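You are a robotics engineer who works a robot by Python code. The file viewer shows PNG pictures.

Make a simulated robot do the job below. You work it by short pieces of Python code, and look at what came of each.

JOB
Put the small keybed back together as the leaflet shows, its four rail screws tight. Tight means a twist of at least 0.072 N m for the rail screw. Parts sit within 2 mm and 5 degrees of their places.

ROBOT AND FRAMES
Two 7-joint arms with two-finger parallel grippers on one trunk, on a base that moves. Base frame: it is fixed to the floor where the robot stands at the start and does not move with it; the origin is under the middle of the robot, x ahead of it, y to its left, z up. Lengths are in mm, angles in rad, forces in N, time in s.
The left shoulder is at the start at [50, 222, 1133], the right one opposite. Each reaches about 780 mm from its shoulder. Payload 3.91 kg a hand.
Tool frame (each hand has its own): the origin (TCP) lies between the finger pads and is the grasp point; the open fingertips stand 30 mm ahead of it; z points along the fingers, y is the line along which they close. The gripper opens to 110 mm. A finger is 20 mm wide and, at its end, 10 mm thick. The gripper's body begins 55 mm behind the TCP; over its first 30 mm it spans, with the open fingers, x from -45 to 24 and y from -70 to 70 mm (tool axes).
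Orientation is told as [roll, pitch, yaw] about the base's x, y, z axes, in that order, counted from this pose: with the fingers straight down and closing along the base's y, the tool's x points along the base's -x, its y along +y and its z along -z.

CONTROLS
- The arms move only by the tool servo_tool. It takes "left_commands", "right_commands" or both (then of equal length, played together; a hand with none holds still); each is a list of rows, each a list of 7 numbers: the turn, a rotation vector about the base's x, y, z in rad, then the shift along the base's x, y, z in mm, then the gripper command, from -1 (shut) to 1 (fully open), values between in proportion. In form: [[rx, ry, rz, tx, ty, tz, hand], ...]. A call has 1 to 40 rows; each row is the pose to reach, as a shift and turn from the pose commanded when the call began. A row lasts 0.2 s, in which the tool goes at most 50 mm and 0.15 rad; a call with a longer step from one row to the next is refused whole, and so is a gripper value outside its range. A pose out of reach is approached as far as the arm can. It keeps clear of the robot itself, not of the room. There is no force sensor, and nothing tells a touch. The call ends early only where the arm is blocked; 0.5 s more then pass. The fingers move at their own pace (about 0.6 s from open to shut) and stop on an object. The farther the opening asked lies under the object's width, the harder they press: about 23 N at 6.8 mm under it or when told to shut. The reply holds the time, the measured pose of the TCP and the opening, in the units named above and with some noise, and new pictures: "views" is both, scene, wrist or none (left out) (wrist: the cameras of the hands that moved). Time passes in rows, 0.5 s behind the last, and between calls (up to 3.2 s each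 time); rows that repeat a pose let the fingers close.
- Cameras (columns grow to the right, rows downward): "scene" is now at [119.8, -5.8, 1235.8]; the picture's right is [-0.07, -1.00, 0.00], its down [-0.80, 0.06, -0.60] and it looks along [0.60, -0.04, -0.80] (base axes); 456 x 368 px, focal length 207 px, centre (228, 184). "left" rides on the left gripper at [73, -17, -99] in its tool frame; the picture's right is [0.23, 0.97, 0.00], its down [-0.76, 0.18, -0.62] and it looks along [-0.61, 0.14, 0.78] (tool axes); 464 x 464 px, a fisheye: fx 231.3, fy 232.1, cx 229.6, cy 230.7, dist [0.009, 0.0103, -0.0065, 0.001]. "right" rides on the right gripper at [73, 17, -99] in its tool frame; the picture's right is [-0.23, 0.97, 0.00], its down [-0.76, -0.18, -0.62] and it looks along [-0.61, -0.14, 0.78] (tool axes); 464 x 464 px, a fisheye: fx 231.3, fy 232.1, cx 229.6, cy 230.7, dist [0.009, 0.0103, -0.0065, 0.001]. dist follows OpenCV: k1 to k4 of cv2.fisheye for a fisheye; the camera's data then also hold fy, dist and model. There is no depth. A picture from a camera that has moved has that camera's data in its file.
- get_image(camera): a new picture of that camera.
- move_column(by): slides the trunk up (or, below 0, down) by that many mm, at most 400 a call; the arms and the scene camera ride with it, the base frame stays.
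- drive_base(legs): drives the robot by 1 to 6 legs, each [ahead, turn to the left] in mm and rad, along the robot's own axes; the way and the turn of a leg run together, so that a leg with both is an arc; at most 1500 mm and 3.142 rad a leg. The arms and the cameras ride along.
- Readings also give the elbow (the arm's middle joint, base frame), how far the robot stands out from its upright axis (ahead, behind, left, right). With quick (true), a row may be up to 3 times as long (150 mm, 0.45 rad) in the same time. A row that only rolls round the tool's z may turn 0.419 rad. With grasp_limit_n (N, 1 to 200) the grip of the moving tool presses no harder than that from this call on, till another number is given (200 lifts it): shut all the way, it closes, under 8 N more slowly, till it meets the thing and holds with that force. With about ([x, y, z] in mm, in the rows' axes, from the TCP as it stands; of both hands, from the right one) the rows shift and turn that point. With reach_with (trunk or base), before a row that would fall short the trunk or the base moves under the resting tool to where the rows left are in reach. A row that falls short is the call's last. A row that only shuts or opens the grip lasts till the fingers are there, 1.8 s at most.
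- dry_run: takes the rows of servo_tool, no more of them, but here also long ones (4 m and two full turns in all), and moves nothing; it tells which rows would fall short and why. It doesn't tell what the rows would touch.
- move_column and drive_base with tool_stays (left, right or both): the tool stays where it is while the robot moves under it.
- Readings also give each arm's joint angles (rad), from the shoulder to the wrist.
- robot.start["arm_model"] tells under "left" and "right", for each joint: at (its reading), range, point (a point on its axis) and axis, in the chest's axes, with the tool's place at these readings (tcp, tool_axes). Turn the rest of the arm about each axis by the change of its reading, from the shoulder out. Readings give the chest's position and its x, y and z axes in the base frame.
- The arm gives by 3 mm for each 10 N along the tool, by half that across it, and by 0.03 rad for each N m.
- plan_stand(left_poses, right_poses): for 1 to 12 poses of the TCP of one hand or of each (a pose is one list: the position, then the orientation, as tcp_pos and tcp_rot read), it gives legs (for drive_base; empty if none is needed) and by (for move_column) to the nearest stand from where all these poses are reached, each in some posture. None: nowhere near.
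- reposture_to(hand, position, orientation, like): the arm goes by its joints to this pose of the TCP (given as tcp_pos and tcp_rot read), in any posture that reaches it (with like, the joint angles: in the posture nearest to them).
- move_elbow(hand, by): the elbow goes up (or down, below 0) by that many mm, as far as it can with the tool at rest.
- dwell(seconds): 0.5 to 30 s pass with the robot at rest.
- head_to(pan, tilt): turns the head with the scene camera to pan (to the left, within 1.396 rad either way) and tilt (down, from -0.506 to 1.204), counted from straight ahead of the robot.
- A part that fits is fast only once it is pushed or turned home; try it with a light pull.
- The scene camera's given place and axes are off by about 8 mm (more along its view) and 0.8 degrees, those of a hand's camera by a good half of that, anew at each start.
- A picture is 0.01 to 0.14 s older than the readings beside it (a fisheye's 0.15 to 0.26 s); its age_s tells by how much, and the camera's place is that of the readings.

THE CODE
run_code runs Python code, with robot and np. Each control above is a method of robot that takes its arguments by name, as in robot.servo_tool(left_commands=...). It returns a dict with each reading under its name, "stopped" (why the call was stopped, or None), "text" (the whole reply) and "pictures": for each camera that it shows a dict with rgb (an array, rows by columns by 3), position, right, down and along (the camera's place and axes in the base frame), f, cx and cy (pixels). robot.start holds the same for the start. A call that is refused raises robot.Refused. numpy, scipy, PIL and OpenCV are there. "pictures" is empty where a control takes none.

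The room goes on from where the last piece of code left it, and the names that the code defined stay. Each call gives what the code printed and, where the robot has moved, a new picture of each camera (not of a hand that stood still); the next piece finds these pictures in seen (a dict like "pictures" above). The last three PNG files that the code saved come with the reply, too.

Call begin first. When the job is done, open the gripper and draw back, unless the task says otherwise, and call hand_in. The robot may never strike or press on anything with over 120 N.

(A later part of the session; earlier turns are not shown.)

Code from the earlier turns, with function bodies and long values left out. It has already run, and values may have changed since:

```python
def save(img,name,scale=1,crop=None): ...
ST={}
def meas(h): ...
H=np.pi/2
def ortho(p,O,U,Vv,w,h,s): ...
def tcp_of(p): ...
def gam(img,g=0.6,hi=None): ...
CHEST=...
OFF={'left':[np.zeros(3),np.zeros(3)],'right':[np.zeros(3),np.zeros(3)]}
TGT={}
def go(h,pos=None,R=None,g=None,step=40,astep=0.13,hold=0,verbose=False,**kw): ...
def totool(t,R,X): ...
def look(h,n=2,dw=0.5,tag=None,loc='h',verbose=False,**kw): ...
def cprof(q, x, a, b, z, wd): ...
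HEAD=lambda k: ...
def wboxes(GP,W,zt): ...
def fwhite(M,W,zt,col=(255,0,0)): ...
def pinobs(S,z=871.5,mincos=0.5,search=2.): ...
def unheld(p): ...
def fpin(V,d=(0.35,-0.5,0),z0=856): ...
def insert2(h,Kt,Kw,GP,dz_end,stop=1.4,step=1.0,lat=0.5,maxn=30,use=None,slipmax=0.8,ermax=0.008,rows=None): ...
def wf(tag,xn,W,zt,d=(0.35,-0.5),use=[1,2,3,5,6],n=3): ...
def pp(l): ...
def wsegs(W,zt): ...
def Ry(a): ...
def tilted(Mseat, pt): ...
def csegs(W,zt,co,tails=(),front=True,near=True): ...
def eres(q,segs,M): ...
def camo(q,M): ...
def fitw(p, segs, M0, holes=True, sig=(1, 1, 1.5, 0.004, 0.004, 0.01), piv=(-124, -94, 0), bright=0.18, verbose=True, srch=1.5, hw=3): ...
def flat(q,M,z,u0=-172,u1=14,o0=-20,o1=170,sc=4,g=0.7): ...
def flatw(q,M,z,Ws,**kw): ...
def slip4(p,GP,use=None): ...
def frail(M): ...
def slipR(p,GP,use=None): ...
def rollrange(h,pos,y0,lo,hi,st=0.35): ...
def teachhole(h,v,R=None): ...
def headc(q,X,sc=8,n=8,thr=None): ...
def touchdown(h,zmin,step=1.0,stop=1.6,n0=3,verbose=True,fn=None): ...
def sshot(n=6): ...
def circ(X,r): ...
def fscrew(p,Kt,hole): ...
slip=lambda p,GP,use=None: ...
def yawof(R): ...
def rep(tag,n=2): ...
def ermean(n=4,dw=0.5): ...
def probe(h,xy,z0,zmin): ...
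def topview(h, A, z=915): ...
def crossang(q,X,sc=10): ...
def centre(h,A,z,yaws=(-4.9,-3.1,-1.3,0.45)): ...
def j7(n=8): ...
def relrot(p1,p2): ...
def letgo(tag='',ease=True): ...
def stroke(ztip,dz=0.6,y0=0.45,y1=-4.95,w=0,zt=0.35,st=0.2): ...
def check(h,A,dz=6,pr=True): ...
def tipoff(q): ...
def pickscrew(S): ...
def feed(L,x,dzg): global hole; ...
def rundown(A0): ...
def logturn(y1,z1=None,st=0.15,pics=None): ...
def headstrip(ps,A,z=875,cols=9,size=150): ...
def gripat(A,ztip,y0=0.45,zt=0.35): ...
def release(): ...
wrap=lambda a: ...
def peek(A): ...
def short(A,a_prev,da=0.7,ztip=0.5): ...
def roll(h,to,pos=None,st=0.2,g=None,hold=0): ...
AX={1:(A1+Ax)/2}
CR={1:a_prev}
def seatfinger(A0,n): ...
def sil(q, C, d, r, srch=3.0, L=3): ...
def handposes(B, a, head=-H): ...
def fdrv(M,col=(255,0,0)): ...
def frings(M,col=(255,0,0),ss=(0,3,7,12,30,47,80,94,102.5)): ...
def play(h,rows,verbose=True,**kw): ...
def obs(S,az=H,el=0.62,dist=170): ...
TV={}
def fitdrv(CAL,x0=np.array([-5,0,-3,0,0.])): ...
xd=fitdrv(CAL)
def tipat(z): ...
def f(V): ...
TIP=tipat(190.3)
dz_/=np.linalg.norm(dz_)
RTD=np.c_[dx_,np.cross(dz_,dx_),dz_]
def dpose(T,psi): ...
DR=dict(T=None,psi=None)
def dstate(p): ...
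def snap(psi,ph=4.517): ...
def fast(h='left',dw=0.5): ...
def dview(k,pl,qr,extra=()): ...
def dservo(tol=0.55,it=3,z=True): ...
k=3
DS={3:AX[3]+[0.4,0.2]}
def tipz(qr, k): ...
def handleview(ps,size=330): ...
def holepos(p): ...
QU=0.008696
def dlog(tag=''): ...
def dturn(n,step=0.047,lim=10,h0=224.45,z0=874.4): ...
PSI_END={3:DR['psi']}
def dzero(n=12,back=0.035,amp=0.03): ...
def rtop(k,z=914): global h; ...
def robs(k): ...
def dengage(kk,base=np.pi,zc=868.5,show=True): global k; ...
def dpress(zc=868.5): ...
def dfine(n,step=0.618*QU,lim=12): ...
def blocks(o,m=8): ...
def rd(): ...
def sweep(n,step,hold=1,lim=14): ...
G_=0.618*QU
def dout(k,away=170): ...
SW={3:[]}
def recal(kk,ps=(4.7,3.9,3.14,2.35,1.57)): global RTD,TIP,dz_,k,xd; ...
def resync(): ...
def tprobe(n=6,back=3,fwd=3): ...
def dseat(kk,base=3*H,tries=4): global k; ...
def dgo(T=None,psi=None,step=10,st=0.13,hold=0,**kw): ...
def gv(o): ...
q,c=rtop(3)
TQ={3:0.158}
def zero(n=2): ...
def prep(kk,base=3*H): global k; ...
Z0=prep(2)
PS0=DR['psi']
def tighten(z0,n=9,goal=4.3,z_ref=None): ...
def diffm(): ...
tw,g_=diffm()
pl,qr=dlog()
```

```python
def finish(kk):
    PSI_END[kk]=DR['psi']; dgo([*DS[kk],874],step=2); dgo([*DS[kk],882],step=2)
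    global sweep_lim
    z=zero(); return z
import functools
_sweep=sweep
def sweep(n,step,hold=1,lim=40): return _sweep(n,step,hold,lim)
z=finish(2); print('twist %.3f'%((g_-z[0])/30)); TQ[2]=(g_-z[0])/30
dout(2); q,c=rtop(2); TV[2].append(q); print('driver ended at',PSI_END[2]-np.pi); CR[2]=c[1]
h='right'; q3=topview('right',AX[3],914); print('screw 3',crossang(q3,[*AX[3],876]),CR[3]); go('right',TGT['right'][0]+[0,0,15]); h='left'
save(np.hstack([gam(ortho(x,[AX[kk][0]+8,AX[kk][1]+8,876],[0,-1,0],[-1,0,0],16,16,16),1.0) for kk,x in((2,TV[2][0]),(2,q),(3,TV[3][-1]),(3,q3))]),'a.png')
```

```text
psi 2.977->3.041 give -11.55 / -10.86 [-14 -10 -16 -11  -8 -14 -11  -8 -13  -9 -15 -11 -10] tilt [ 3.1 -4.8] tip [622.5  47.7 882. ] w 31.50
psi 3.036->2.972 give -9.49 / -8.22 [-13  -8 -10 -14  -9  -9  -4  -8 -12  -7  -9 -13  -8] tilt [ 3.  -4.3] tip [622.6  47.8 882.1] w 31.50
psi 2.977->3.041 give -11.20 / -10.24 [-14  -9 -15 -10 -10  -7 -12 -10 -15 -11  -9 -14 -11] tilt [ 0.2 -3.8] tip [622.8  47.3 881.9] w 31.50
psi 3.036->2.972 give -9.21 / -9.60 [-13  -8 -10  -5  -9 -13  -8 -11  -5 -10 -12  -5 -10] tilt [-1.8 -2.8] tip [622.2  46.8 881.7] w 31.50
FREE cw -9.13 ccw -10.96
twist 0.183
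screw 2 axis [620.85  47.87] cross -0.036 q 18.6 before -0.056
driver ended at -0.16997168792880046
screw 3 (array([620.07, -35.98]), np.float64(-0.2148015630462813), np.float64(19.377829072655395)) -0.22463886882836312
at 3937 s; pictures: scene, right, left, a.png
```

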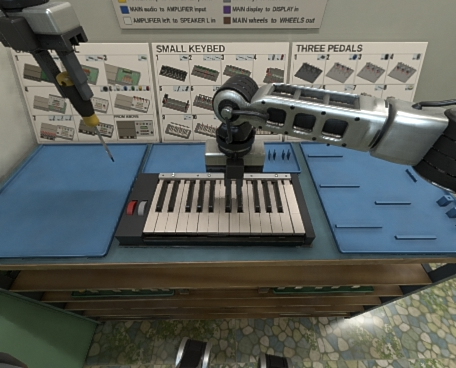

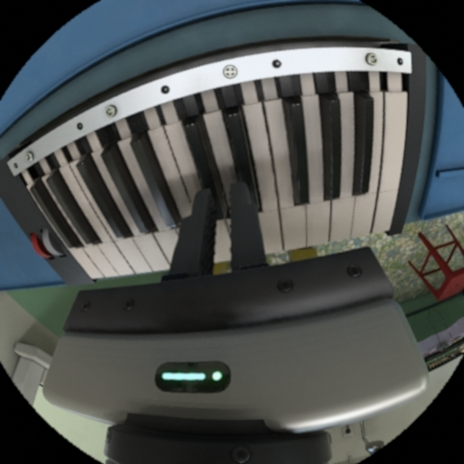

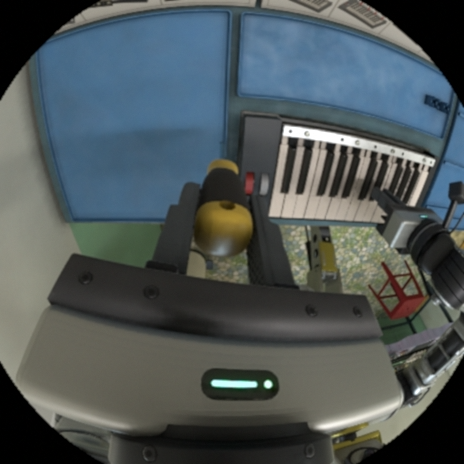

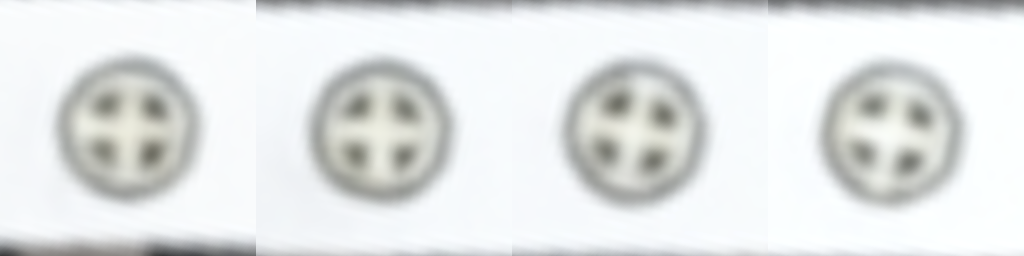

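```python
robs(1); print(ST['right_joint angles']); DS[1]=AX[1]+[0.2,0.2]
resync(); C=recal(1)
def dseat(kk,base=3*H,tries=4,lead=0.02):
    global k
    k=kk; psi=base+CR[k]-lead
    dgo([*DR['T'][:2],max(DR['T'][2],886)],step=4)
    if np.linalg.norm(DR['T'][:2]-DS[k])>3:
        dgo([*DR['T'][:2],max(DR['T'][2],915)],psi=psi); dgo([*DS[k],915],step=35)
    dgo(psi=psi); dgo([*DS[k],886],step=8); dservo(); dgo([*DS[k],878],step=2); dservo(tol=0.5,it=4)
    for i in range(tries):
        dgo([*DS[k],875.5],step=1); dgo([*DS[k],872],step=1); pl,qr=dlog('try %d'%i); T_=dstate(pl)[0]
        if T_[2]<874.0: return pl,qr
        dgo([*DS[k],878],step=2); OFF['left'][0][:2]-=0.8*(T_[:2]-DS[k]); dgo()
    raise RuntimeError('not seated')
pl,qr=dseat(1,base=np.pi); dgo([*DS[k],868.5],step=1); pl,qr=dlog(); save(dview(k,pl,qr),'a.png'); PS0=DR['psi']
```

```text
[1.025, 0.129, -1.241, 1.424, -1.573, 0.923, 0.843]
[-8.1  -0.39 -4.24 -0.09 -0.06] 0.07 30
[-8.11 -0.37 -4.22 -0.1  -0.07] 0.06 30
[-8.14 -0.39 -4.24 -0.07 -0.05] 0.07 30
TIP [ -8.65  -0.44 190.3 ] dir [-49.  -4. 999.]
  tip [622.26 143.82 886.05] err [ 0.56 -0.18  0.05] [ 3.4 -1.2 -2.7]
  tip [621.96 144.28 878.24] err [0.26 0.28 0.24] [ 3.5 -0.9 -1.6]
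try 0 psi 3.590 zc 872.0 [622.  144.7 872.6] lag 0.6 seen 874.3 [ 3.9  1.6 -1.6] 31.5 hole 3.65 mid 223.40
 psi 3.590 zc 868.5 [622.7 144.3 873.1] lag 4.6 seen 874.2 [ 6.5 -2.7 -1.5] 31.5 hole 3.88 mid 223.39
at 3969 s; pictures: scene, right, left, a.png
```

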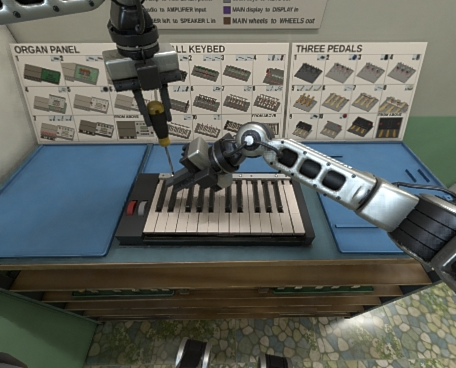

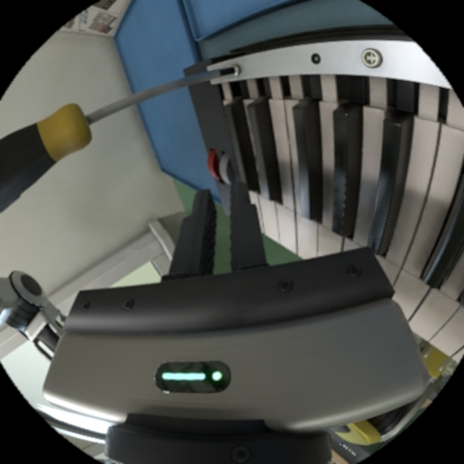

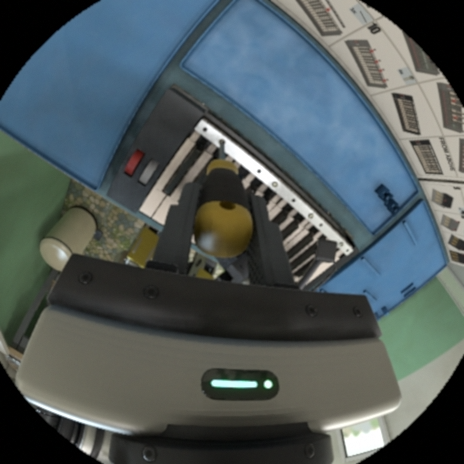

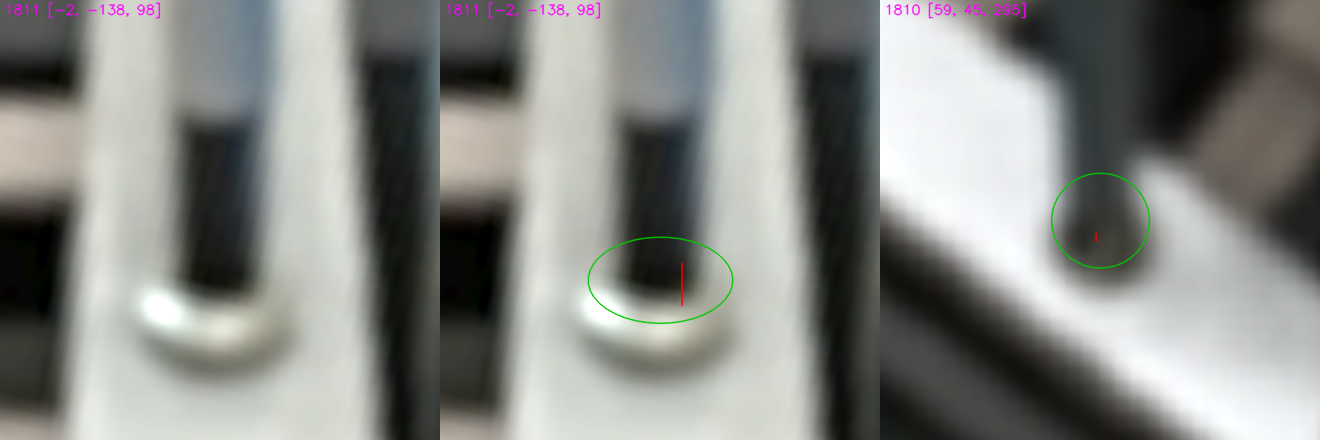

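```python
def slowturn(a):
    n=int(np.ceil(a/0.25))
    for i in range(n):
        dgo(psi=DR['psi']-a/n,st=0.025); pl,qr=dlog()
        if dstate(pl)[0][2]>874.4: print('climbing'); return False
    return True
def doscrew():
    slowturn(0.6); tw,g=diffm(); print('turned %.2f'%(PS0-DR['psi']))
    if tw<0.14:
        slowturn(0.45); tw,g=diffm(); print('turned %.2f'%(PS0-DR['psi']))
    return tw,g
tw,g_=doscrew(); pl,qr=dlog(); save(dview(k,pl,qr),'a.png')
```

```text
psi 3.390 zc 868.5 [623.2 144.1 873. ] lag 4.5 seen 874.4 [ 5.9 -6.2  0.2] 31.2 hole 4.09 mid 223.49
 psi 3.190 zc 868.5 [623.  143.3 872.9] lag 4.4 seen 874.4 [ 3.7 -0.8 -2.9] 31.2 hole 4.21 mid 223.40
 psi 2.990 zc 868.5 [623.4 143.5 873. ] lag 4.5 seen 873.8 [ 1.1 -4.1  2.7] 31.2 hole 4.20 mid 223.44
psi 2.984->2.920 give 1.72 / 2.19 [ 2  1  5  1 -2  2  0 -3  3  1  7  4  2] tilt [ 2.7 -6.4] tip [623.4 143.2 872.8] w 31.20
psi 2.925->2.990 give -2.98 / -2.46 [-2  2 -4 -5 -8 -3  0 -6 -3 -4 -1 -3 -1] tilt [ 2.5 -5.9] tip [623.5 143.1 872.6] w 31.20
psi 2.984->2.920 give 2.03 / 1.41 [ 0  3  1  5  3  1  4  3  0 -1  4  3  0] tilt [ 2.6 -7. ] tip [623.8 142.7 872.9] w 31.20
psi 2.914->2.850 give 1.29 / 2.36 [ 3  1  1  6  1 -2  3  1 -2  4  3  1 -2] tilt [ 1.  -6.2] tip [623.2 143.1 872.7] w 31.20
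  loaded-back 4.60  -> twist about 0.087 Nm
turned 0.74
 psi 2.625 zc 868.5 [623.3 142.9 872.8] lag 4.3 seen 873.9 [ 2.1 -5.   0.1] 31.2 hole 4.88 mid 223.54
 psi 2.400 zc 868.5 [622.9 142.5 872.7] lag 4.2 seen 873.9 [-0.8 -6.5 -0.3] 31.2 hole 4.78 mid 223.55
psi 2.394->2.330 give 1.15 / 2.02 [ 5  2 -1 -2  3  2  2 -1  4 -1 -3  1  4] tilt [-1.2 -4.8] tip [623.  142.6 872.8] w 31.20
psi 2.335->2.400 give -3.36 / -3.14 [-3 -2 -8 -4 -3 -7 -3 -6 -3  0 -5 -2  2] tilt [-0.3 -6.8] tip [623.5 142.3 872.6] w 31.20
psi 2.394->2.330 give 0.62 / 1.44 [-1  4  2 -2  4 -2  2  2 -3 -4  2  0  4] tilt [-3.8 -7.7] tip [623.2 142.1 872.1] w 31.15
psi 2.325->2.260 give 1.45 / 1.20 [ 1  1  4  3  2 -1  3  1  2  5  0  1 -2] tilt [-3.1 -5.6] tip [622.9 142.  872.4] w 31.10
  loaded-back 4.70  -> twist about 0.090 Nm
turned 1.33
 psi 2.260 zc 868.5 [622.8 141.7 873.1] lag 4.6 seen 874.2 [-3.9 -3.4 -2.7] 31.1 hole 4.79 mid 223.52
at 4036 s; pictures: scene, left, a.png
```

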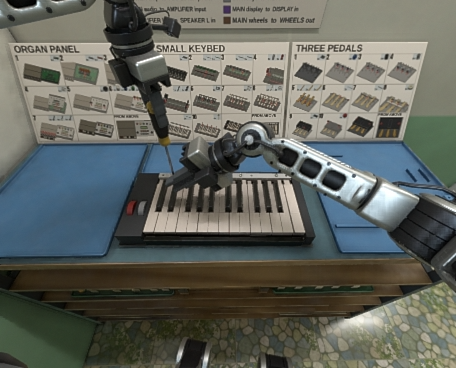

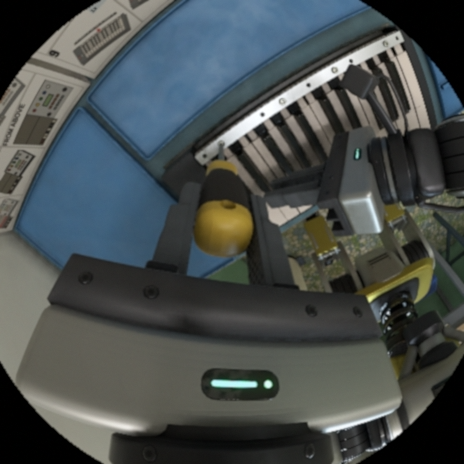

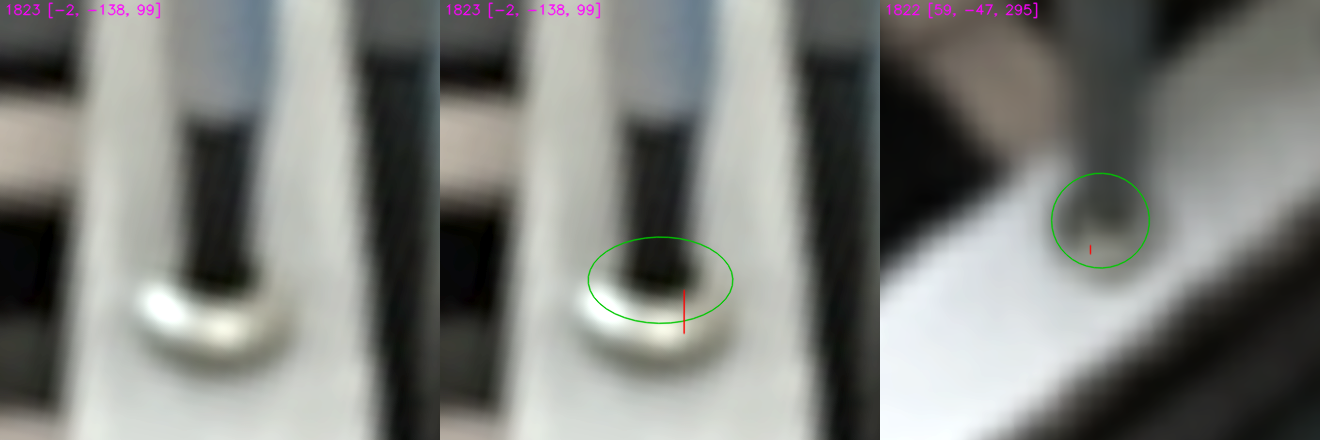

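```python
def retip(pl):
    global TIP,dz_,RTD,xd
    t,R=tcp_of(pl); X=totool(t,R,[*DS[k],873]); dd=X[:2]-TIP[:2]; print('tip shift',dd.round(2))
    xd=xd.copy(); xd[:2]+=dd*(180-12)/(190-12); xd[2:4]+=dd*(100-12)/(190-12)
    TIP=tipat(190.3); dz_=tipat(190)-tipat(0); dz_/=np.linalg.norm(dz_); dx_=np.cross([0,1,0],dz_); dx_/=np.linalg.norm(dx_); RTD=np.c_[dx_,np.cross(dz_,dx_),dz_]; dgo(hold=1)
retip(pl); pl,qr=dlog()
slowturn(0.25); tw,g_=diffm(); print('turned %.2f'%(PS0-DR['psi'])); pl,qr=dlog(); save(dview(k,pl,qr),'a.png')
```

```text
tip shift [-2.44 -0.61]
 psi 2.260 zc 868.5 [622.2 143.3 871.8] lag 3.3 seen 874.2 [ 3.1 -3.5 -2.5] 31.1 hole 4.54 mid 223.53
 psi 2.010 zc 868.5 [622.2 142.7 871.9] lag 3.4 seen 874.2 [ 2.2 -3.4 -1.5] 31.1 hole 4.64 mid 223.51
psi 2.005->1.940 give -0.04 / 0.05 [ 4  3  0 -1 -2  4  2  0 -5  0 -1 -2 -4] tilt [ 1.7 -2.3] tip [621.6 142.6 871.7] w 31.10
psi 1.946->2.010 give -5.85 / -5.57 [ -3  -7  -4  -7  -6  -5 -10  -6  -4  -7  -8  -2  -7] tilt [-1.5 -4. ] tip [622.4 142.1 872.2] w 31.10
psi 2.005->1.940 give -0.33 / -0.25 [-2  3  1 -1 -6 -1 -2  4  2 -1 -4  1  1] tilt [-1.3 -5.1] tip [622.4 142.4 872.5] w 31.10
psi 1.935->1.870 give 0.21 / -0.40 [-1 -4  2 -1  2  4  0  2 -3  0  0  2  0] tilt [-2.5 -5. ] tip [622.  141.9 872.1] w 31.10
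  loaded-back 5.67  -> twist about 0.122 Nm
turned 1.72
 psi 1.870 zc 868.5 [622.2 141.9 872. ] lag 3.5 seen 874.2 [-3.9 -5.2 -1.3] 31.1 hole 5.04 mid 223.52
at 4067 s; pictures: scene, left, a.png
```

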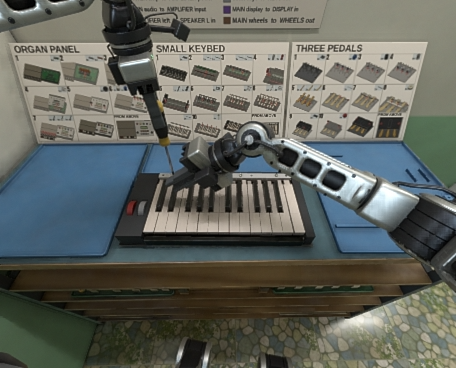

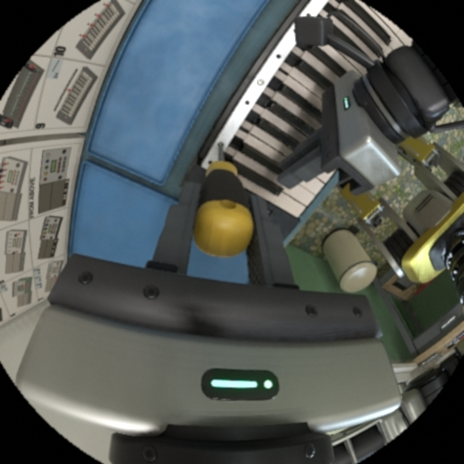

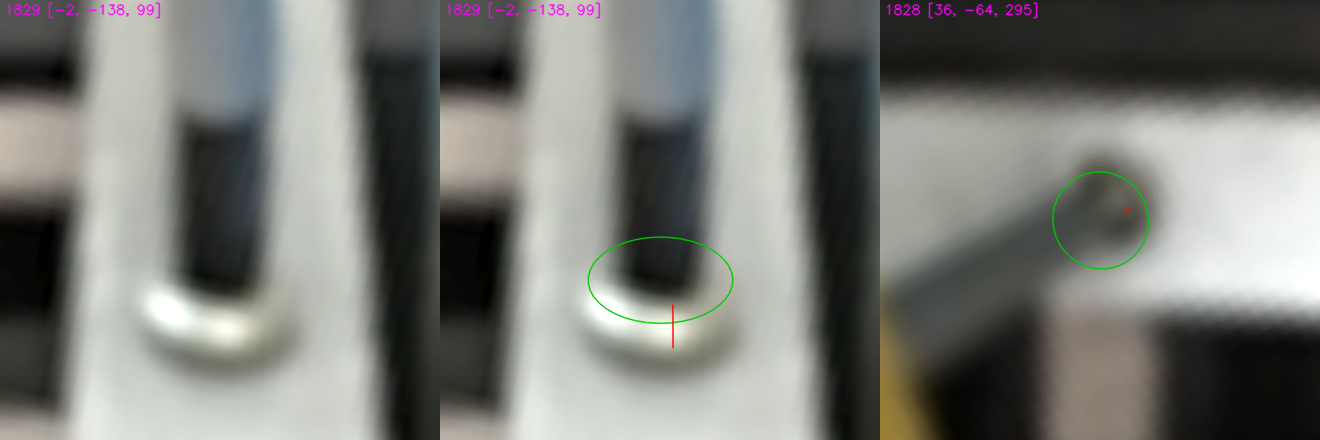

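```python
retip(pl); dgo([*DS[k],868],step=1); slowturn(0.2); tw,g_=diffm(); print('turned %.2f'%(PS0-DR['psi'])); pl,qr=dlog(); save(dview(k,pl,qr),'b.png')
z=finish(1); print('twist %.3f'%((g_-z[0])/30)); TQ[1]=(g_-z[0])/30
dout(1,away=200); q,c=rtop(1); TV[1].append(q); print('driver ended at',PSI_END[1]-H)
save(np.hstack([gam(ortho(x,[AX[1][0]+8,AX[1][1]+8,876],[0,-1,0],[-1,0,0],16,16,20),1.0) for x in TV[1]]),'a.png')
```

```text
tip shift [-2.09 -0.17]
 psi 1.670 zc 868.0 [621.4 142.7 872. ] lag 4.0 seen 874.2 [ 1.2 -1.2  2.3] 31.1 hole 4.63 mid 223.53
psi 1.665->1.601 give 0.27 / 0.59 [ 1  2 -4 -3  3  0  6  0 -3 -3  2  3 -1] tilt [ 0.2 -2.9] tip [621.4 141.7 872. ] w 31.10
psi 1.606->1.670 give -6.60 / -6.54 [ -5  -3  -8  -3  -9  -8  -7  -4  -8  -5 -11  -8  -7] tilt [-0.5 -4.6] tip [621.4 142.  871.8] w 31.10
psi 1.665->1.601 give -1.08 / -1.85 [-2 -4  1  0 -5 -5  2  0 -2  1  0  1 -2] tilt [-1.7 -3.5] tip [621.7 142.2 871.9] w 31.10
psi 1.595->1.531 give -0.86 / -0.14 [ 2  1 -2  0 -3  2 -4  1 -3 -1 -2 -1 -1] tilt [-4.9 -2.9] tip [621.5 142.  872. ] w 31.10
  loaded-back 6.53  -> twist about 0.151 Nm
turned 2.06
 psi 1.531 zc 868.0 [621.6 142.2 871.2] lag 3.2 seen 874.6 [-2.7  0.8 -2. ] 31.1 hole 5.02 mid 223.47
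psi 1.536->1.601 give -5.22 / -4.82 [ -2  -8  -4 -10  -6  -2  -7  -3  -9  -5  -1  -7  -5] tilt [-3.3 -2.1] tip [622.3 142.6 881.1] w 31.10
psi 1.595->1.531 give -2.75 / -2.75 [ 2  0 -5  1 -6 -6  0 -3  2 -4 -8 -3 -5] tilt [-2.8 -1.4] tip [621.8 142.1 881.6] w 31.10
psi 1.536->1.601 give -5.39 / -5.27 [-4 -9 -1 -9 -3 -3 -7 -3 -9 -6 -3 -9 -4] tilt [-3.2 -0. ] tip [621.  142.1 881.4] w 31.10
psi 1.595->1.531 give -3.07 / -2.92 [ 1 -2 -5  0 -4 -8 -3 -4  1 -2 -7 -2 -4] tilt [-3.1  0.8] tip [621.3 142.2 881.6] w 31.10
FREE cw -2.87 ccw -5.18
twist 0.095
STOPPED short: ['row 3 (row 3: joint 2 at its end (1 is at the shoulder); short by 8.0 mm and 0.0 rad)']
Traceback (most recent call last):
  File "code269", line 3, in <module>
    dout(1,away=200); q,c=rtop(1); TV[1].append(q); print('driver ended at',PSI_END[1]-H)
                          ~~~~^^^
  File "code250", line 7, in rtop
    q=topview('right',A,z); c=crossang(q,[*AX[k],876]); print('screw',k,'axis',c[0].round(2),'cross %.3f q %.1f'%c[1:],'before %.3f'%CR[k]); go('right',TGT['right'][0]+[0,0,15]); h='left'; return q,c
  File "code193", line 14, in topview
    R=rpy2R([0,0,y]); c=R@HE[h][0]; roll(h,y,[A[0]-c[0],A[1]-c[1],z+8],st=0.15); go(h,[A[0]-c[0],A[1]-c[1],z],step=4); return look(h,n=5,dw=0.6)
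                                    ~~~~^^^^^^^^^^^^^^^^^^^^^^^^^^^^^^^^^^^^^^^
  File "code215", line 7, in roll
    if r['stopped']: raise RuntimeError(r['stopped'])
                     ^^^^^^^^^^^^^^^^^^^^^^^^^^^^^^^^
RuntimeError: short: ['row 3 (row 3: joint 2 at its end (1 is at the shoulder); short by 8.0 mm and 0.0 rad)']
at 4134 s; pictures: scene, right, left, b.png
```

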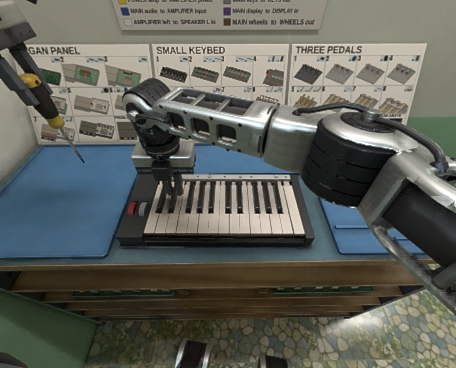

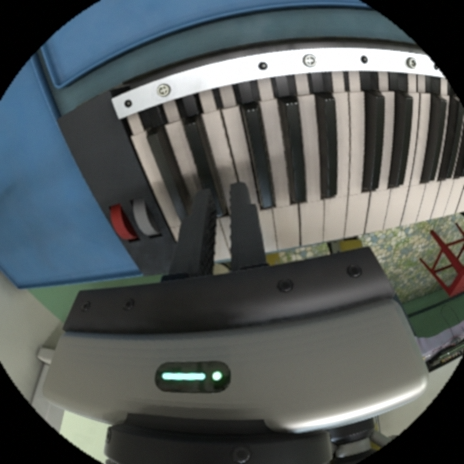

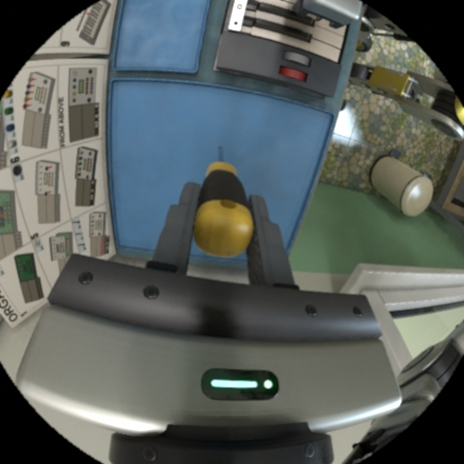

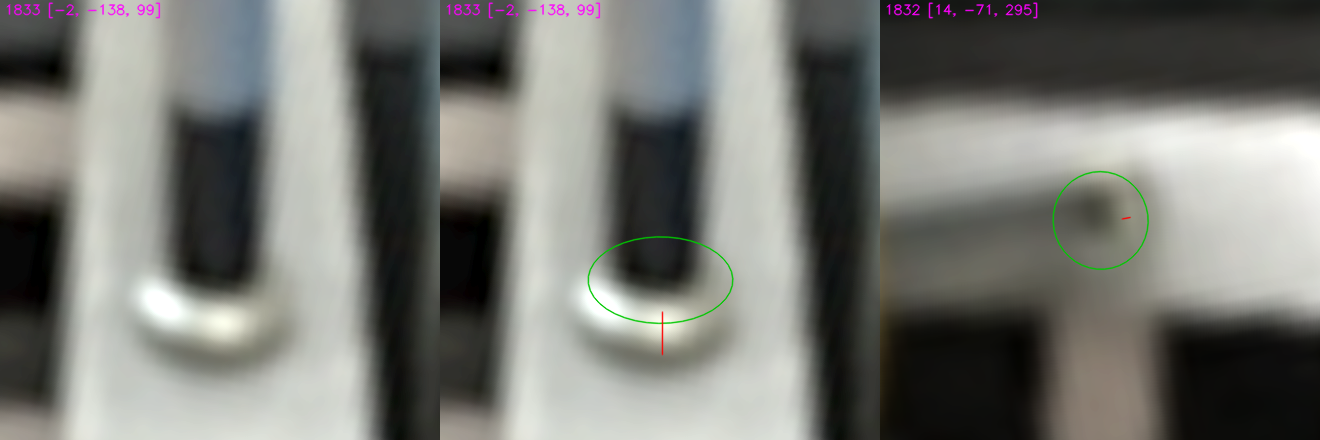

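```python
h='right'; TGT['right']=meas('right'); q=look('right',n=5); c=crossang(q,[*AX[1],876]); TV[1].append(q); print(c,'driver ended at',PSI_END[1]-H); CR[1]=c[1]
save(np.hstack([gam(ortho(x,[AX[1][0]+8,AX[1][1]+8,876],[0,-1,0],[-1,0,0],16,16,20),1.0) for x in TV[1]]),'b.png')
go('right',[540,40,960],[0,0,-np.pi]); h='left'; robs(4); DS[4]=AX[4]+[0.3,0.2]
resync(); C=recal(4)
pl,qr=dseat(4,base=3*H,lead=0.0); dgo([*DS[k],868],step=1); pl,qr=dlog(); save(dview(k,pl,qr),'a.png'); PS0=DR['psi']
```

```text
(array([623. , 142.3]), np.float64(-0.6937944944923071), np.float64(8.276643327184178)) driver ended at -0.040112985205107865
[-14.17  -1.34  -7.71  -0.89  -0.08] 0.27 30
[-14.7   -1.5   -7.63  -0.84  -0.11] 0.23 30
[-14.72  -1.5   -7.67  -0.84  -0.08] 0.25 30
TIP [-15.63  -1.58 190.3 ] dir [-88.  -8. 996.]
  tip [ 619.72 -131.75  886.01] err [-0.28  0.05  0.01] [-0.5  0.5  3.4]
  tip [ 620.73 -132.23  877.96] err [ 0.73 -0.43 -0.04] [-0.9  1.   2.9]
try 0 psi 4.238 zc 872.0 [ 619.8 -132.3  872.8] lag 0.8 seen 873.4 [-3.1  3.4  3.1] 31.5 hole 5.11 mid 223.54
 psi 4.238 zc 868.0 [ 620.3 -131.8  872.3] lag 4.3 seen 874.3 [-2.1 -0.5  4.1] 31.5 hole 5.20 mid 223.48
at 4169 s; pictures: scene, right, left, b.png, a.png
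```

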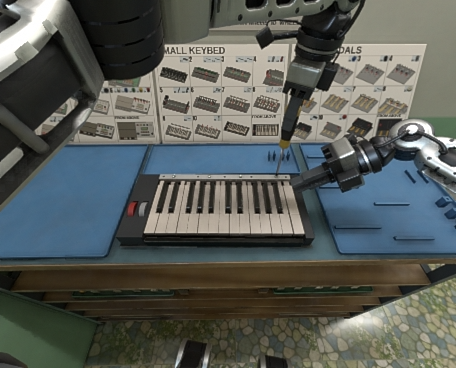

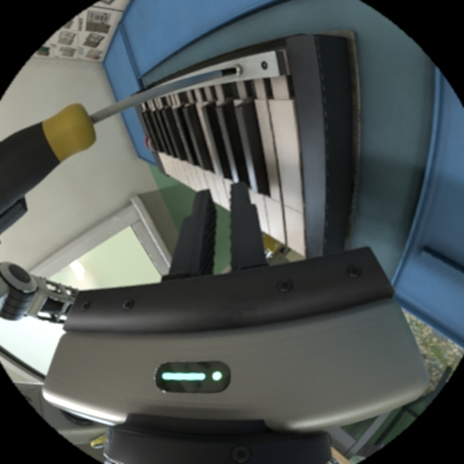

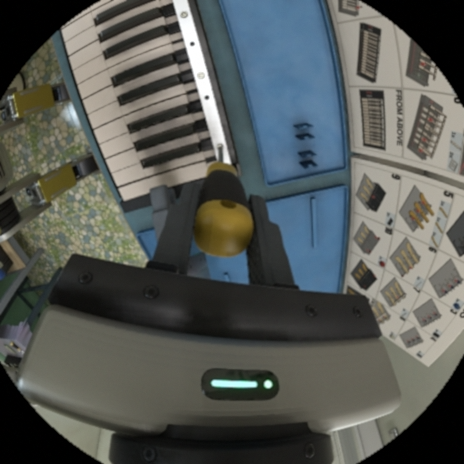

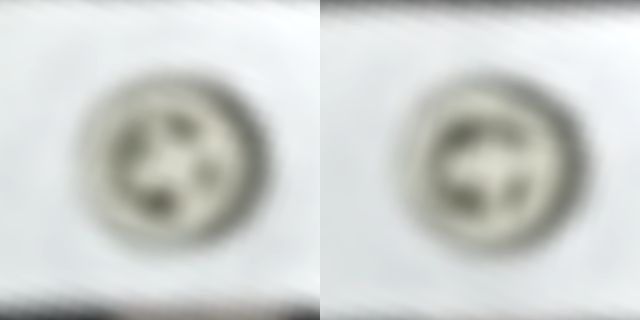

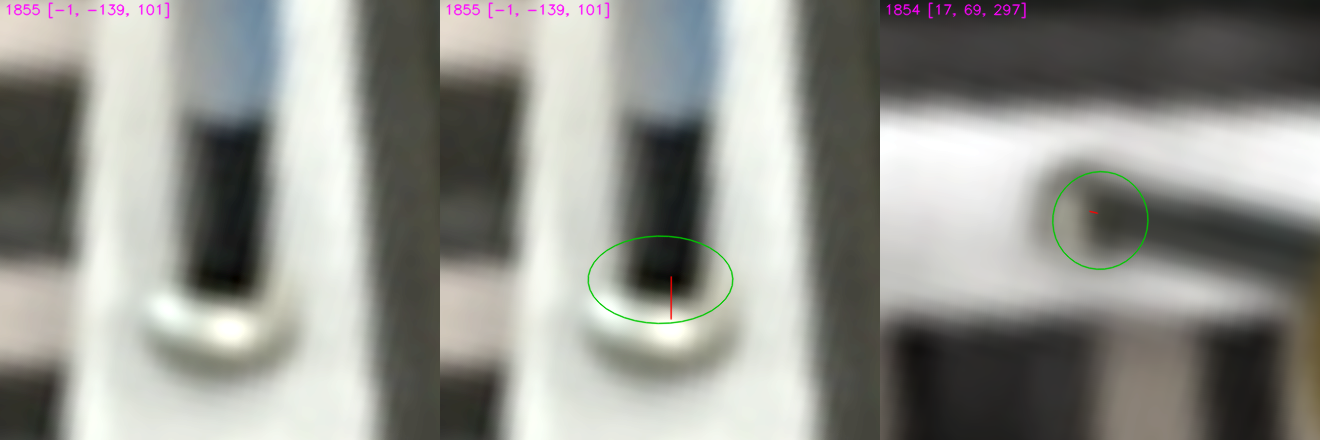

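```python
CR[1]=0.03
def diffm():
    A=sweep(13,-G_); B=sweep(13,G_); A3=sweep(5,-2.6*G_); A4=sweep(13,-G_)
    d=(gv(A)+gv(A4))/2-gv(B); print('  turned %.2f: loaded-back %.2f  -> twist %.3f .. %.3f Nm'%(PS0-DR['psi'],d,(d-3.3)/30,(d-2.0)/30)); return d,(gv(A)+gv(A4))/2
if slowturn(1.1):
    d_,g_=diffm(); pl,qr=dlog(); retip(pl)
    if d_<7.5 and slowturn(0.35): d_,g_=diffm()
pl,qr=dlog(); save(dview(k,pl,qr),'a.png')
```

```text
psi 4.018 zc 868.0 [ 620.3 -132.   872. ] lag 4.0 seen 873.4 [-3.3  3.6  2.4] 31.5 hole 5.07 mid 223.54
 psi 3.798 zc 868.0 [ 621.1 -131.5  872.1] lag 4.1 seen 873.4 [-2.1  3.2  3.4] 31.5 hole 5.03 mid 223.59
 psi 3.578 zc 868.0 [ 620.3 -132.2  872.7] lag 4.7 seen 873.4 [-3.   2.4  3.2] 31.5 hole 5.14 mid 223.53
 psi 3.358 zc 868.0 [ 620.4 -132.2  872.6] lag 4.6 seen 873.4 [-1.8  3.2  2.5] 31.5 hole 5.15 mid 223.54
 psi 3.138 zc 868.0 [ 620.7 -131.7  872.5] lag 4.5 seen 873.4 [-1.7  2.5  6.2] 31.5 hole 5.07 mid 223.57
psi 3.132->3.068 give 4.73 / 5.09 [7 7 5 3 6 3 5 2 3 5 6 6 4] tilt [-0.4  2.5] tip [ 620.4 -132.1  872.3] w 31.50
psi 3.073->3.138 give -2.84 / -2.83 [-4 -2 -3 -1 -6 -1  0 -5 -3  1 -5 -3 -6] tilt [0.8 1.5] tip [ 620.4 -131.9  872.6] w 31.50
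psi 3.124->3.068 give 2.05 / 3.35 [0 2 0 4 4] tilt [-0.8  5.5] tip [ 619.9 -132.4  871.9] w 31.50
psi 3.062->2.998 give 3.96 / 4.22 [2 4 6 3 1 2 8 6 5 3 4 4 4] tilt [-0.6  1.8] tip [ 620.5 -132.2  872.2] w 31.50
  turned 1.24: loaded-back 7.34  -> twist 0.135 .. 0.178 Nm
 psi 2.998 zc 868.0 [ 621.3 -132.2  872.2] lag 4.2 seen 873.3 [2.3 1.  2.8] 31.5 hole 5.01 mid 223.78
tip shift [-1.3  -0.22]
 psi 2.823 zc 868.0 [ 620.7 -132.8  872.4] lag 4.4 seen 873.4 [-2.   1.7  3.7] 31.4 hole 5.25 mid 223.92
 psi 2.648 zc 868.0 [ 620.  -132.2  872.3] lag 4.3 seen 873.3 [ 2.8  0.  -0.4] 31.4 hole 5.26 mid 223.86
psi 2.643->2.578 give 4.25 / 4.91 [6 5 1 5 5 7 5 4 2 2 2 6 6] tilt [-0.4  1.1] tip [ 620.1 -131.7  872. ] w 31.40
psi 2.583->2.648 give -3.01 / -2.13 [-1 -5 -4  0 -4 -2 -6 -4 -3 -7 -2  1 -2] tilt [-0.3 -1.2] tip [ 620.5 -131.8  872. ] w 31.40
psi 2.634->2.578 give 3.21 / 2.91 [3 2 1 4 5] tilt [1.5 0.2] tip [ 620.6 -132.3  872. ] w 31.40
psi 2.573->2.508 give 6.00 / 5.66 [4 4 6 8 5 6 4 5 8 7 6 8 7] tilt [-0.7 -0.2] tip [ 620.6 -132.2  872.1] w 31.40
  turned 1.73: loaded-back 7.77  -> twist 0.149 .. 0.192 Nm
 psi 2.508 zc 868.0 [ 620.7 -132.9  872.2] lag 4.2 seen 873.4 [-2.5 -1.   3.6] 31.4 hole 4.83 mid 223.97
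at 4236 s; pictures: scene, left, a.png
```

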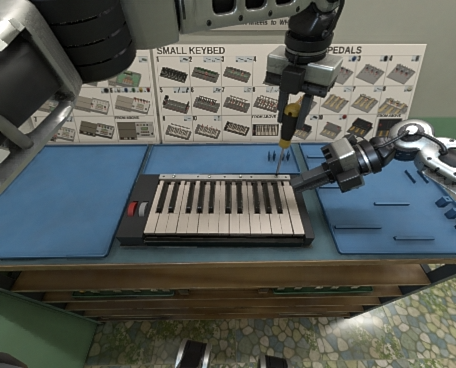

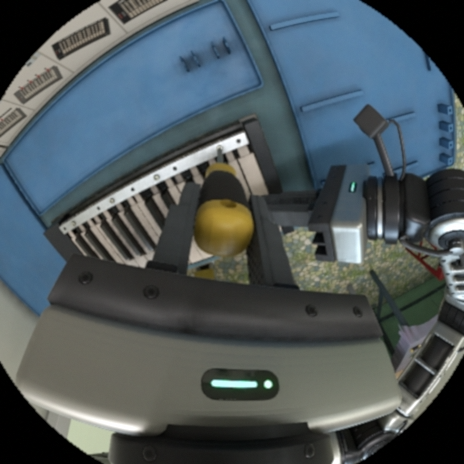

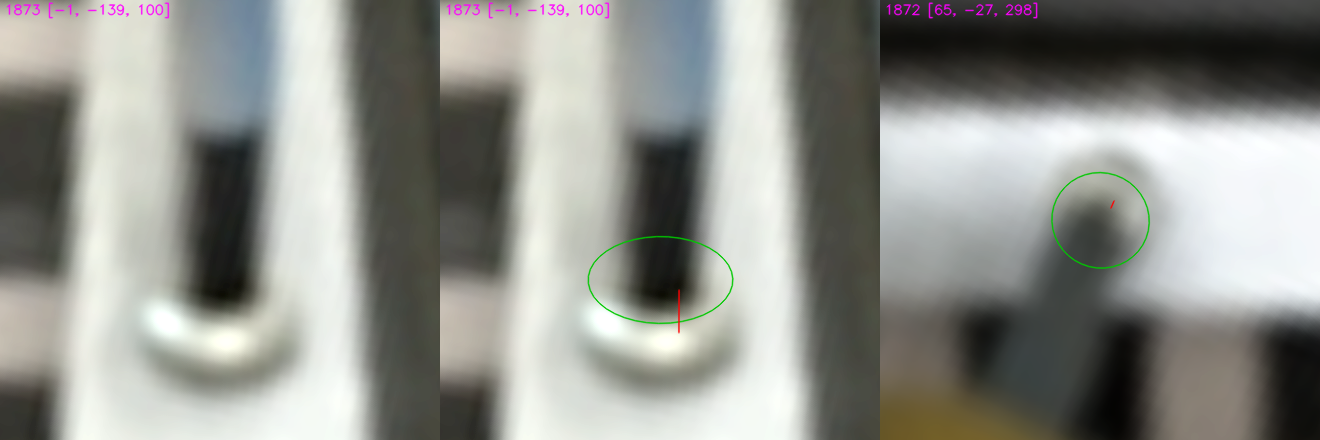

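```python
slowturn(0.45); d1,g1=diffm(); d_,g_=diffm(); pl,qr=dlog(); save(dview(k,pl,qr),'a.png')
```

```text
psi 2.283 zc 868.0 [ 621.  -132.4  871.8] lag 3.8 seen 873.2 [-1.3 -0.1  4.8] 31.3 hole 4.86 mid 223.92
 psi 2.058 zc 868.0 [ 621.  -132.3  872.1] lag 4.1 seen 873.4 [-1.2  3.   6.6] 31.3 hole 5.20 mid 223.59
psi 2.053->1.988 give 6.16 / 6.90 [ 5  6  9  5 10  4  8  5  6  5  5  4  8] tilt [-1.3  1.9] tip [ 620.7 -132.2  872. ] w 31.30
psi 1.994->2.058 give -1.16 / -1.45 [ 4  1 -4  1 -1 -2 -2 -4  3 -3  0 -5 -4] tilt [-0.4 -2. ] tip [ 621.  -132.4  872. ] w 31.30
psi 2.044->1.988 give 6.52 / 6.28 [ 3  7  3  7 12] tilt [-1.8 -2. ] tip [ 621.1 -132.3  872.3] w 31.30
psi 1.983->1.918 give 6.75 / 6.63 [ 7  9  7  4  9  4  7 12  4  8  6  8  4] tilt [-2.  -1.4] tip [ 620.9 -132.6  872.4] w 31.30
  turned 2.32: loaded-back 7.91  -> twist 0.154 .. 0.197 Nm
psi 1.913->1.849 give 6.24 / 6.18 [ 8  1  3  7 10  7  8  8  5  8  1  4 11] tilt [-0.3 -0.8] tip [ 620.9 -132.1  871.9] w 31.30
psi 1.854->1.918 give -2.04 / -2.02 [ 2 -3 -1 -3  0 -6 -2 -5 -1 -6  2 -4  1] tilt [-0.4 -1. ] tip [ 620.6 -132.7  872.1] w 31.30
psi 1.905->1.849 give 7.08 / 6.93 [4 7 9 8 8] tilt [-1.8 -2. ] tip [ 620.7 -132.8  872. ] w 31.30
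psi 1.843->1.779 give 5.15 / 6.16 [10  1  8  4  4  7  4  1  4  1  6  8  7] tilt [-0.9 -3.9] tip [ 621.2 -132.9  872.3] w 31.30
  turned 2.46: loaded-back 7.96  -> twist 0.155 .. 0.199 Nm
 psi 1.779 zc 868.0 [ 620.7 -133.4  872.5] lag 4.5 seen 873.3 [-3.2 -3.7  7.9] 31.3 hole 5.18 mid 223.53
at 4291 s; pictures: scene, left, a.png
```

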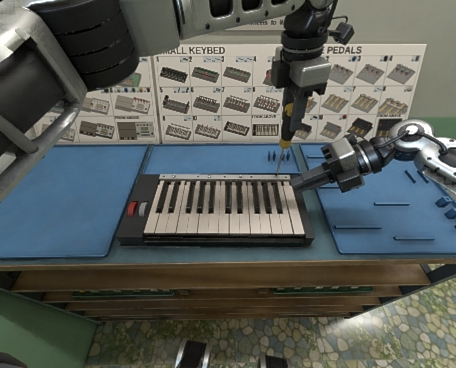

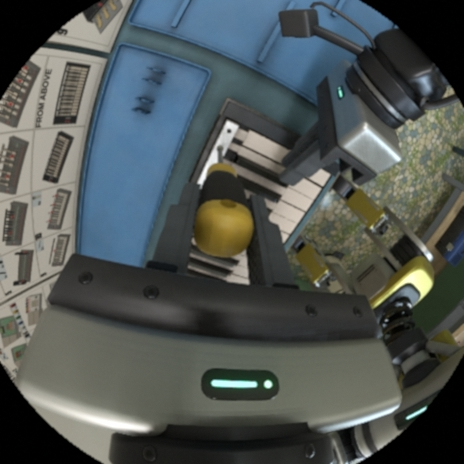

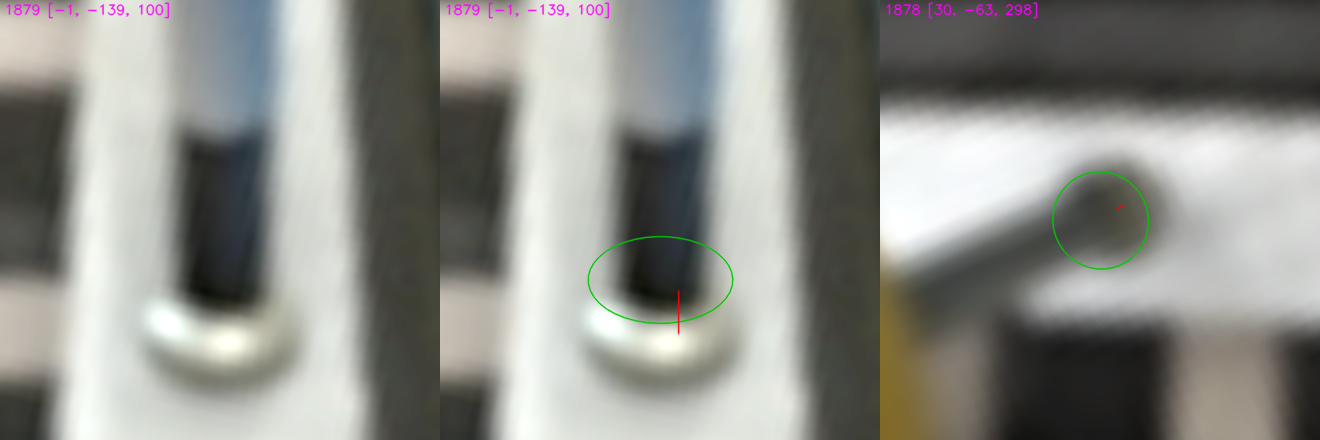

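```python
z=finish(4); print('twist %.3f'%((g_-z[0])/30)); TQ[4]=(g_-z[0])/30
dout(4); q,c=rtop(4); TV[4].append(q); print('driver ended at',PSI_END[4]-H); CR[4]=c[1]
save(np.hstack([gam(ortho(x,[AX[4][0]+8,AX[4][1]+8,876],[0,-1,0],[-1,0,0],16,16,20),1.0) for x in TV[4]]),'a.png')
```

```text
psi 1.784->1.849 give -3.11 / -2.52 [-7 -4 -1 -7  0 -1 -6  0 -6 -4  1 -5  0] tilt [ 1.4 -2.1] tip [ 620.7 -132.7  880.7] w 31.30
psi 1.843->1.779 give -1.10 / -1.01 [-4  2 -2  3 -1 -6 -1 -1  3 -1 -4  0 -2] tilt [ 1.5 -2.3] tip [ 621.  -132.2  880.8] w 31.30
psi 1.784->1.849 give -3.94 / -2.57 [-7 -4 -1 -6 -1 -7 -6 -1 -7 -4  1 -7 -2] tilt [ 3.  -1.9] tip [ 620.8 -132.3  880.9] w 31.30
psi 1.843->1.779 give 0.06 / -0.69 [-3  2 -2  3  0 -4  1 -1  5 -2 -1  4 -2] tilt [2.6 0.3] tip [ 620.6 -132.2  881.5] w 31.30
FREE cw -0.68 ccw -3.04
twist 0.221
screw 4 axis [ 621.2 -131.1] cross 0.338 q 13.5 before -0.475
driver ended at 0.20795454706403005
at 4331 s; pictures: scene, right, left, a.png
```

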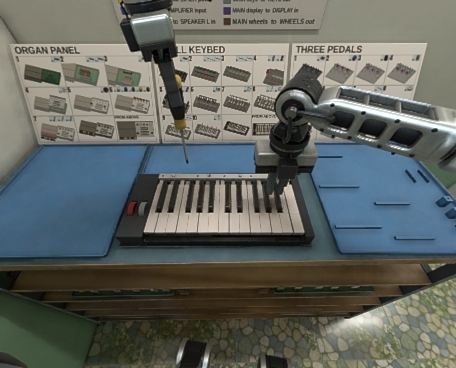

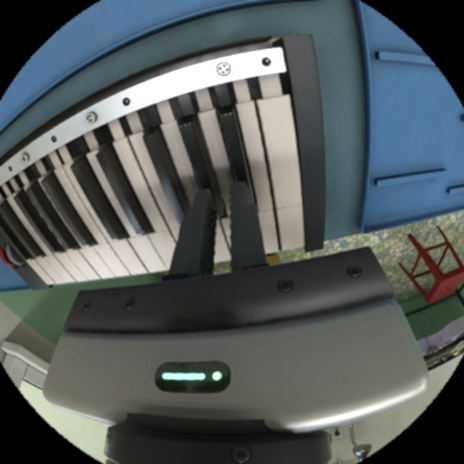

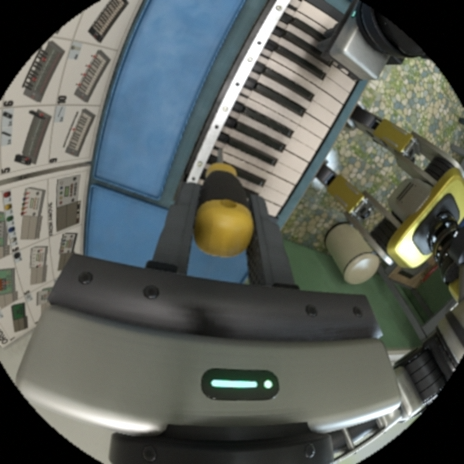

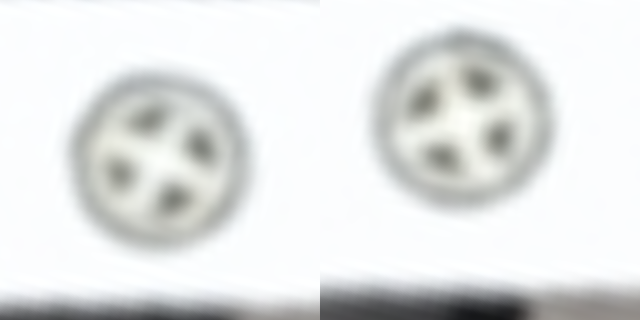

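```python
print(crossang(q,[621.7,-131,876]), tcp_of(q)[0], q['st']['right_tcp_pos'], ST['right_joint angles'], CHEST, ST['chest position'], ST['robot x, y, heading'])
robs(3); resync(); C=recal(3,ps=(4.7,3.14,1.57,0.8))
DS[3]=AX[3]+[0.2,0.2]
pl,qr=dseat(3,base=np.pi,lead=0.0); dgo([*DS[k],868],step=1); pl,qr=dlog(); save(dview(k,pl,qr),'a.png'); PS0=DR['psi']
```

```text
(array([ 621.7, -131.1]), np.float64(0.33502721510362776), np.float64(19.86963330887028)) [ 543.53 -111.25  914.37] [544.4, -111.0, 912.8] [1.389, 0.36, -1.492, 1.604, -1.737, 1.592, 1.086] {'xy': array([110.53,   0.14]), 'R': array([[ 0.99,  0.15, -0.  ],
       [-0.15,  0.99, -0.  ],
       [ 0.  ,  0.  ,  1.  ]]), 'w': 0.9583333333333334, 'from': 1461} [110.8, 0.1, 1168.1] [109.0, -0.7, -0.159]
[-16.76  -1.47  -8.96  -0.83  -0.12] 0.18 24
[-16.98  -1.5   -8.92  -0.81  -0.11] 0.13 24
[-17.02  -1.51  -8.91  -0.82  -0.1 ] 0.12 24
TIP [-18.06  -1.6  190.3 ] dir [-101.   -9.  995.]
  tip [620.18 -36.45 885.7 ] err [-0.5  -0.37 -0.3 ] [ 4.3 -4.9 -1.7]
  tip [620.47 -36.46 877.81] err [-0.2  -0.38 -0.19] [ 3.7 -4.9 -2. ]
try 0 psi 2.917 zc 872.0 [622.2 -34.9 872. ] lag -0.0 seen 875.4 [ 1.9 -9.9 -1. ] 31.2 hole 5.82 mid 223.92
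 psi 2.917 zc 868.0 [622.2 -35.2 871.5] lag 3.5 seen 874.8 [ 3.7 -8.7 -1.3] 31.2 hole 5.63 mid 224.02
at 4363 s; pictures: scene, right, left, a.png
```

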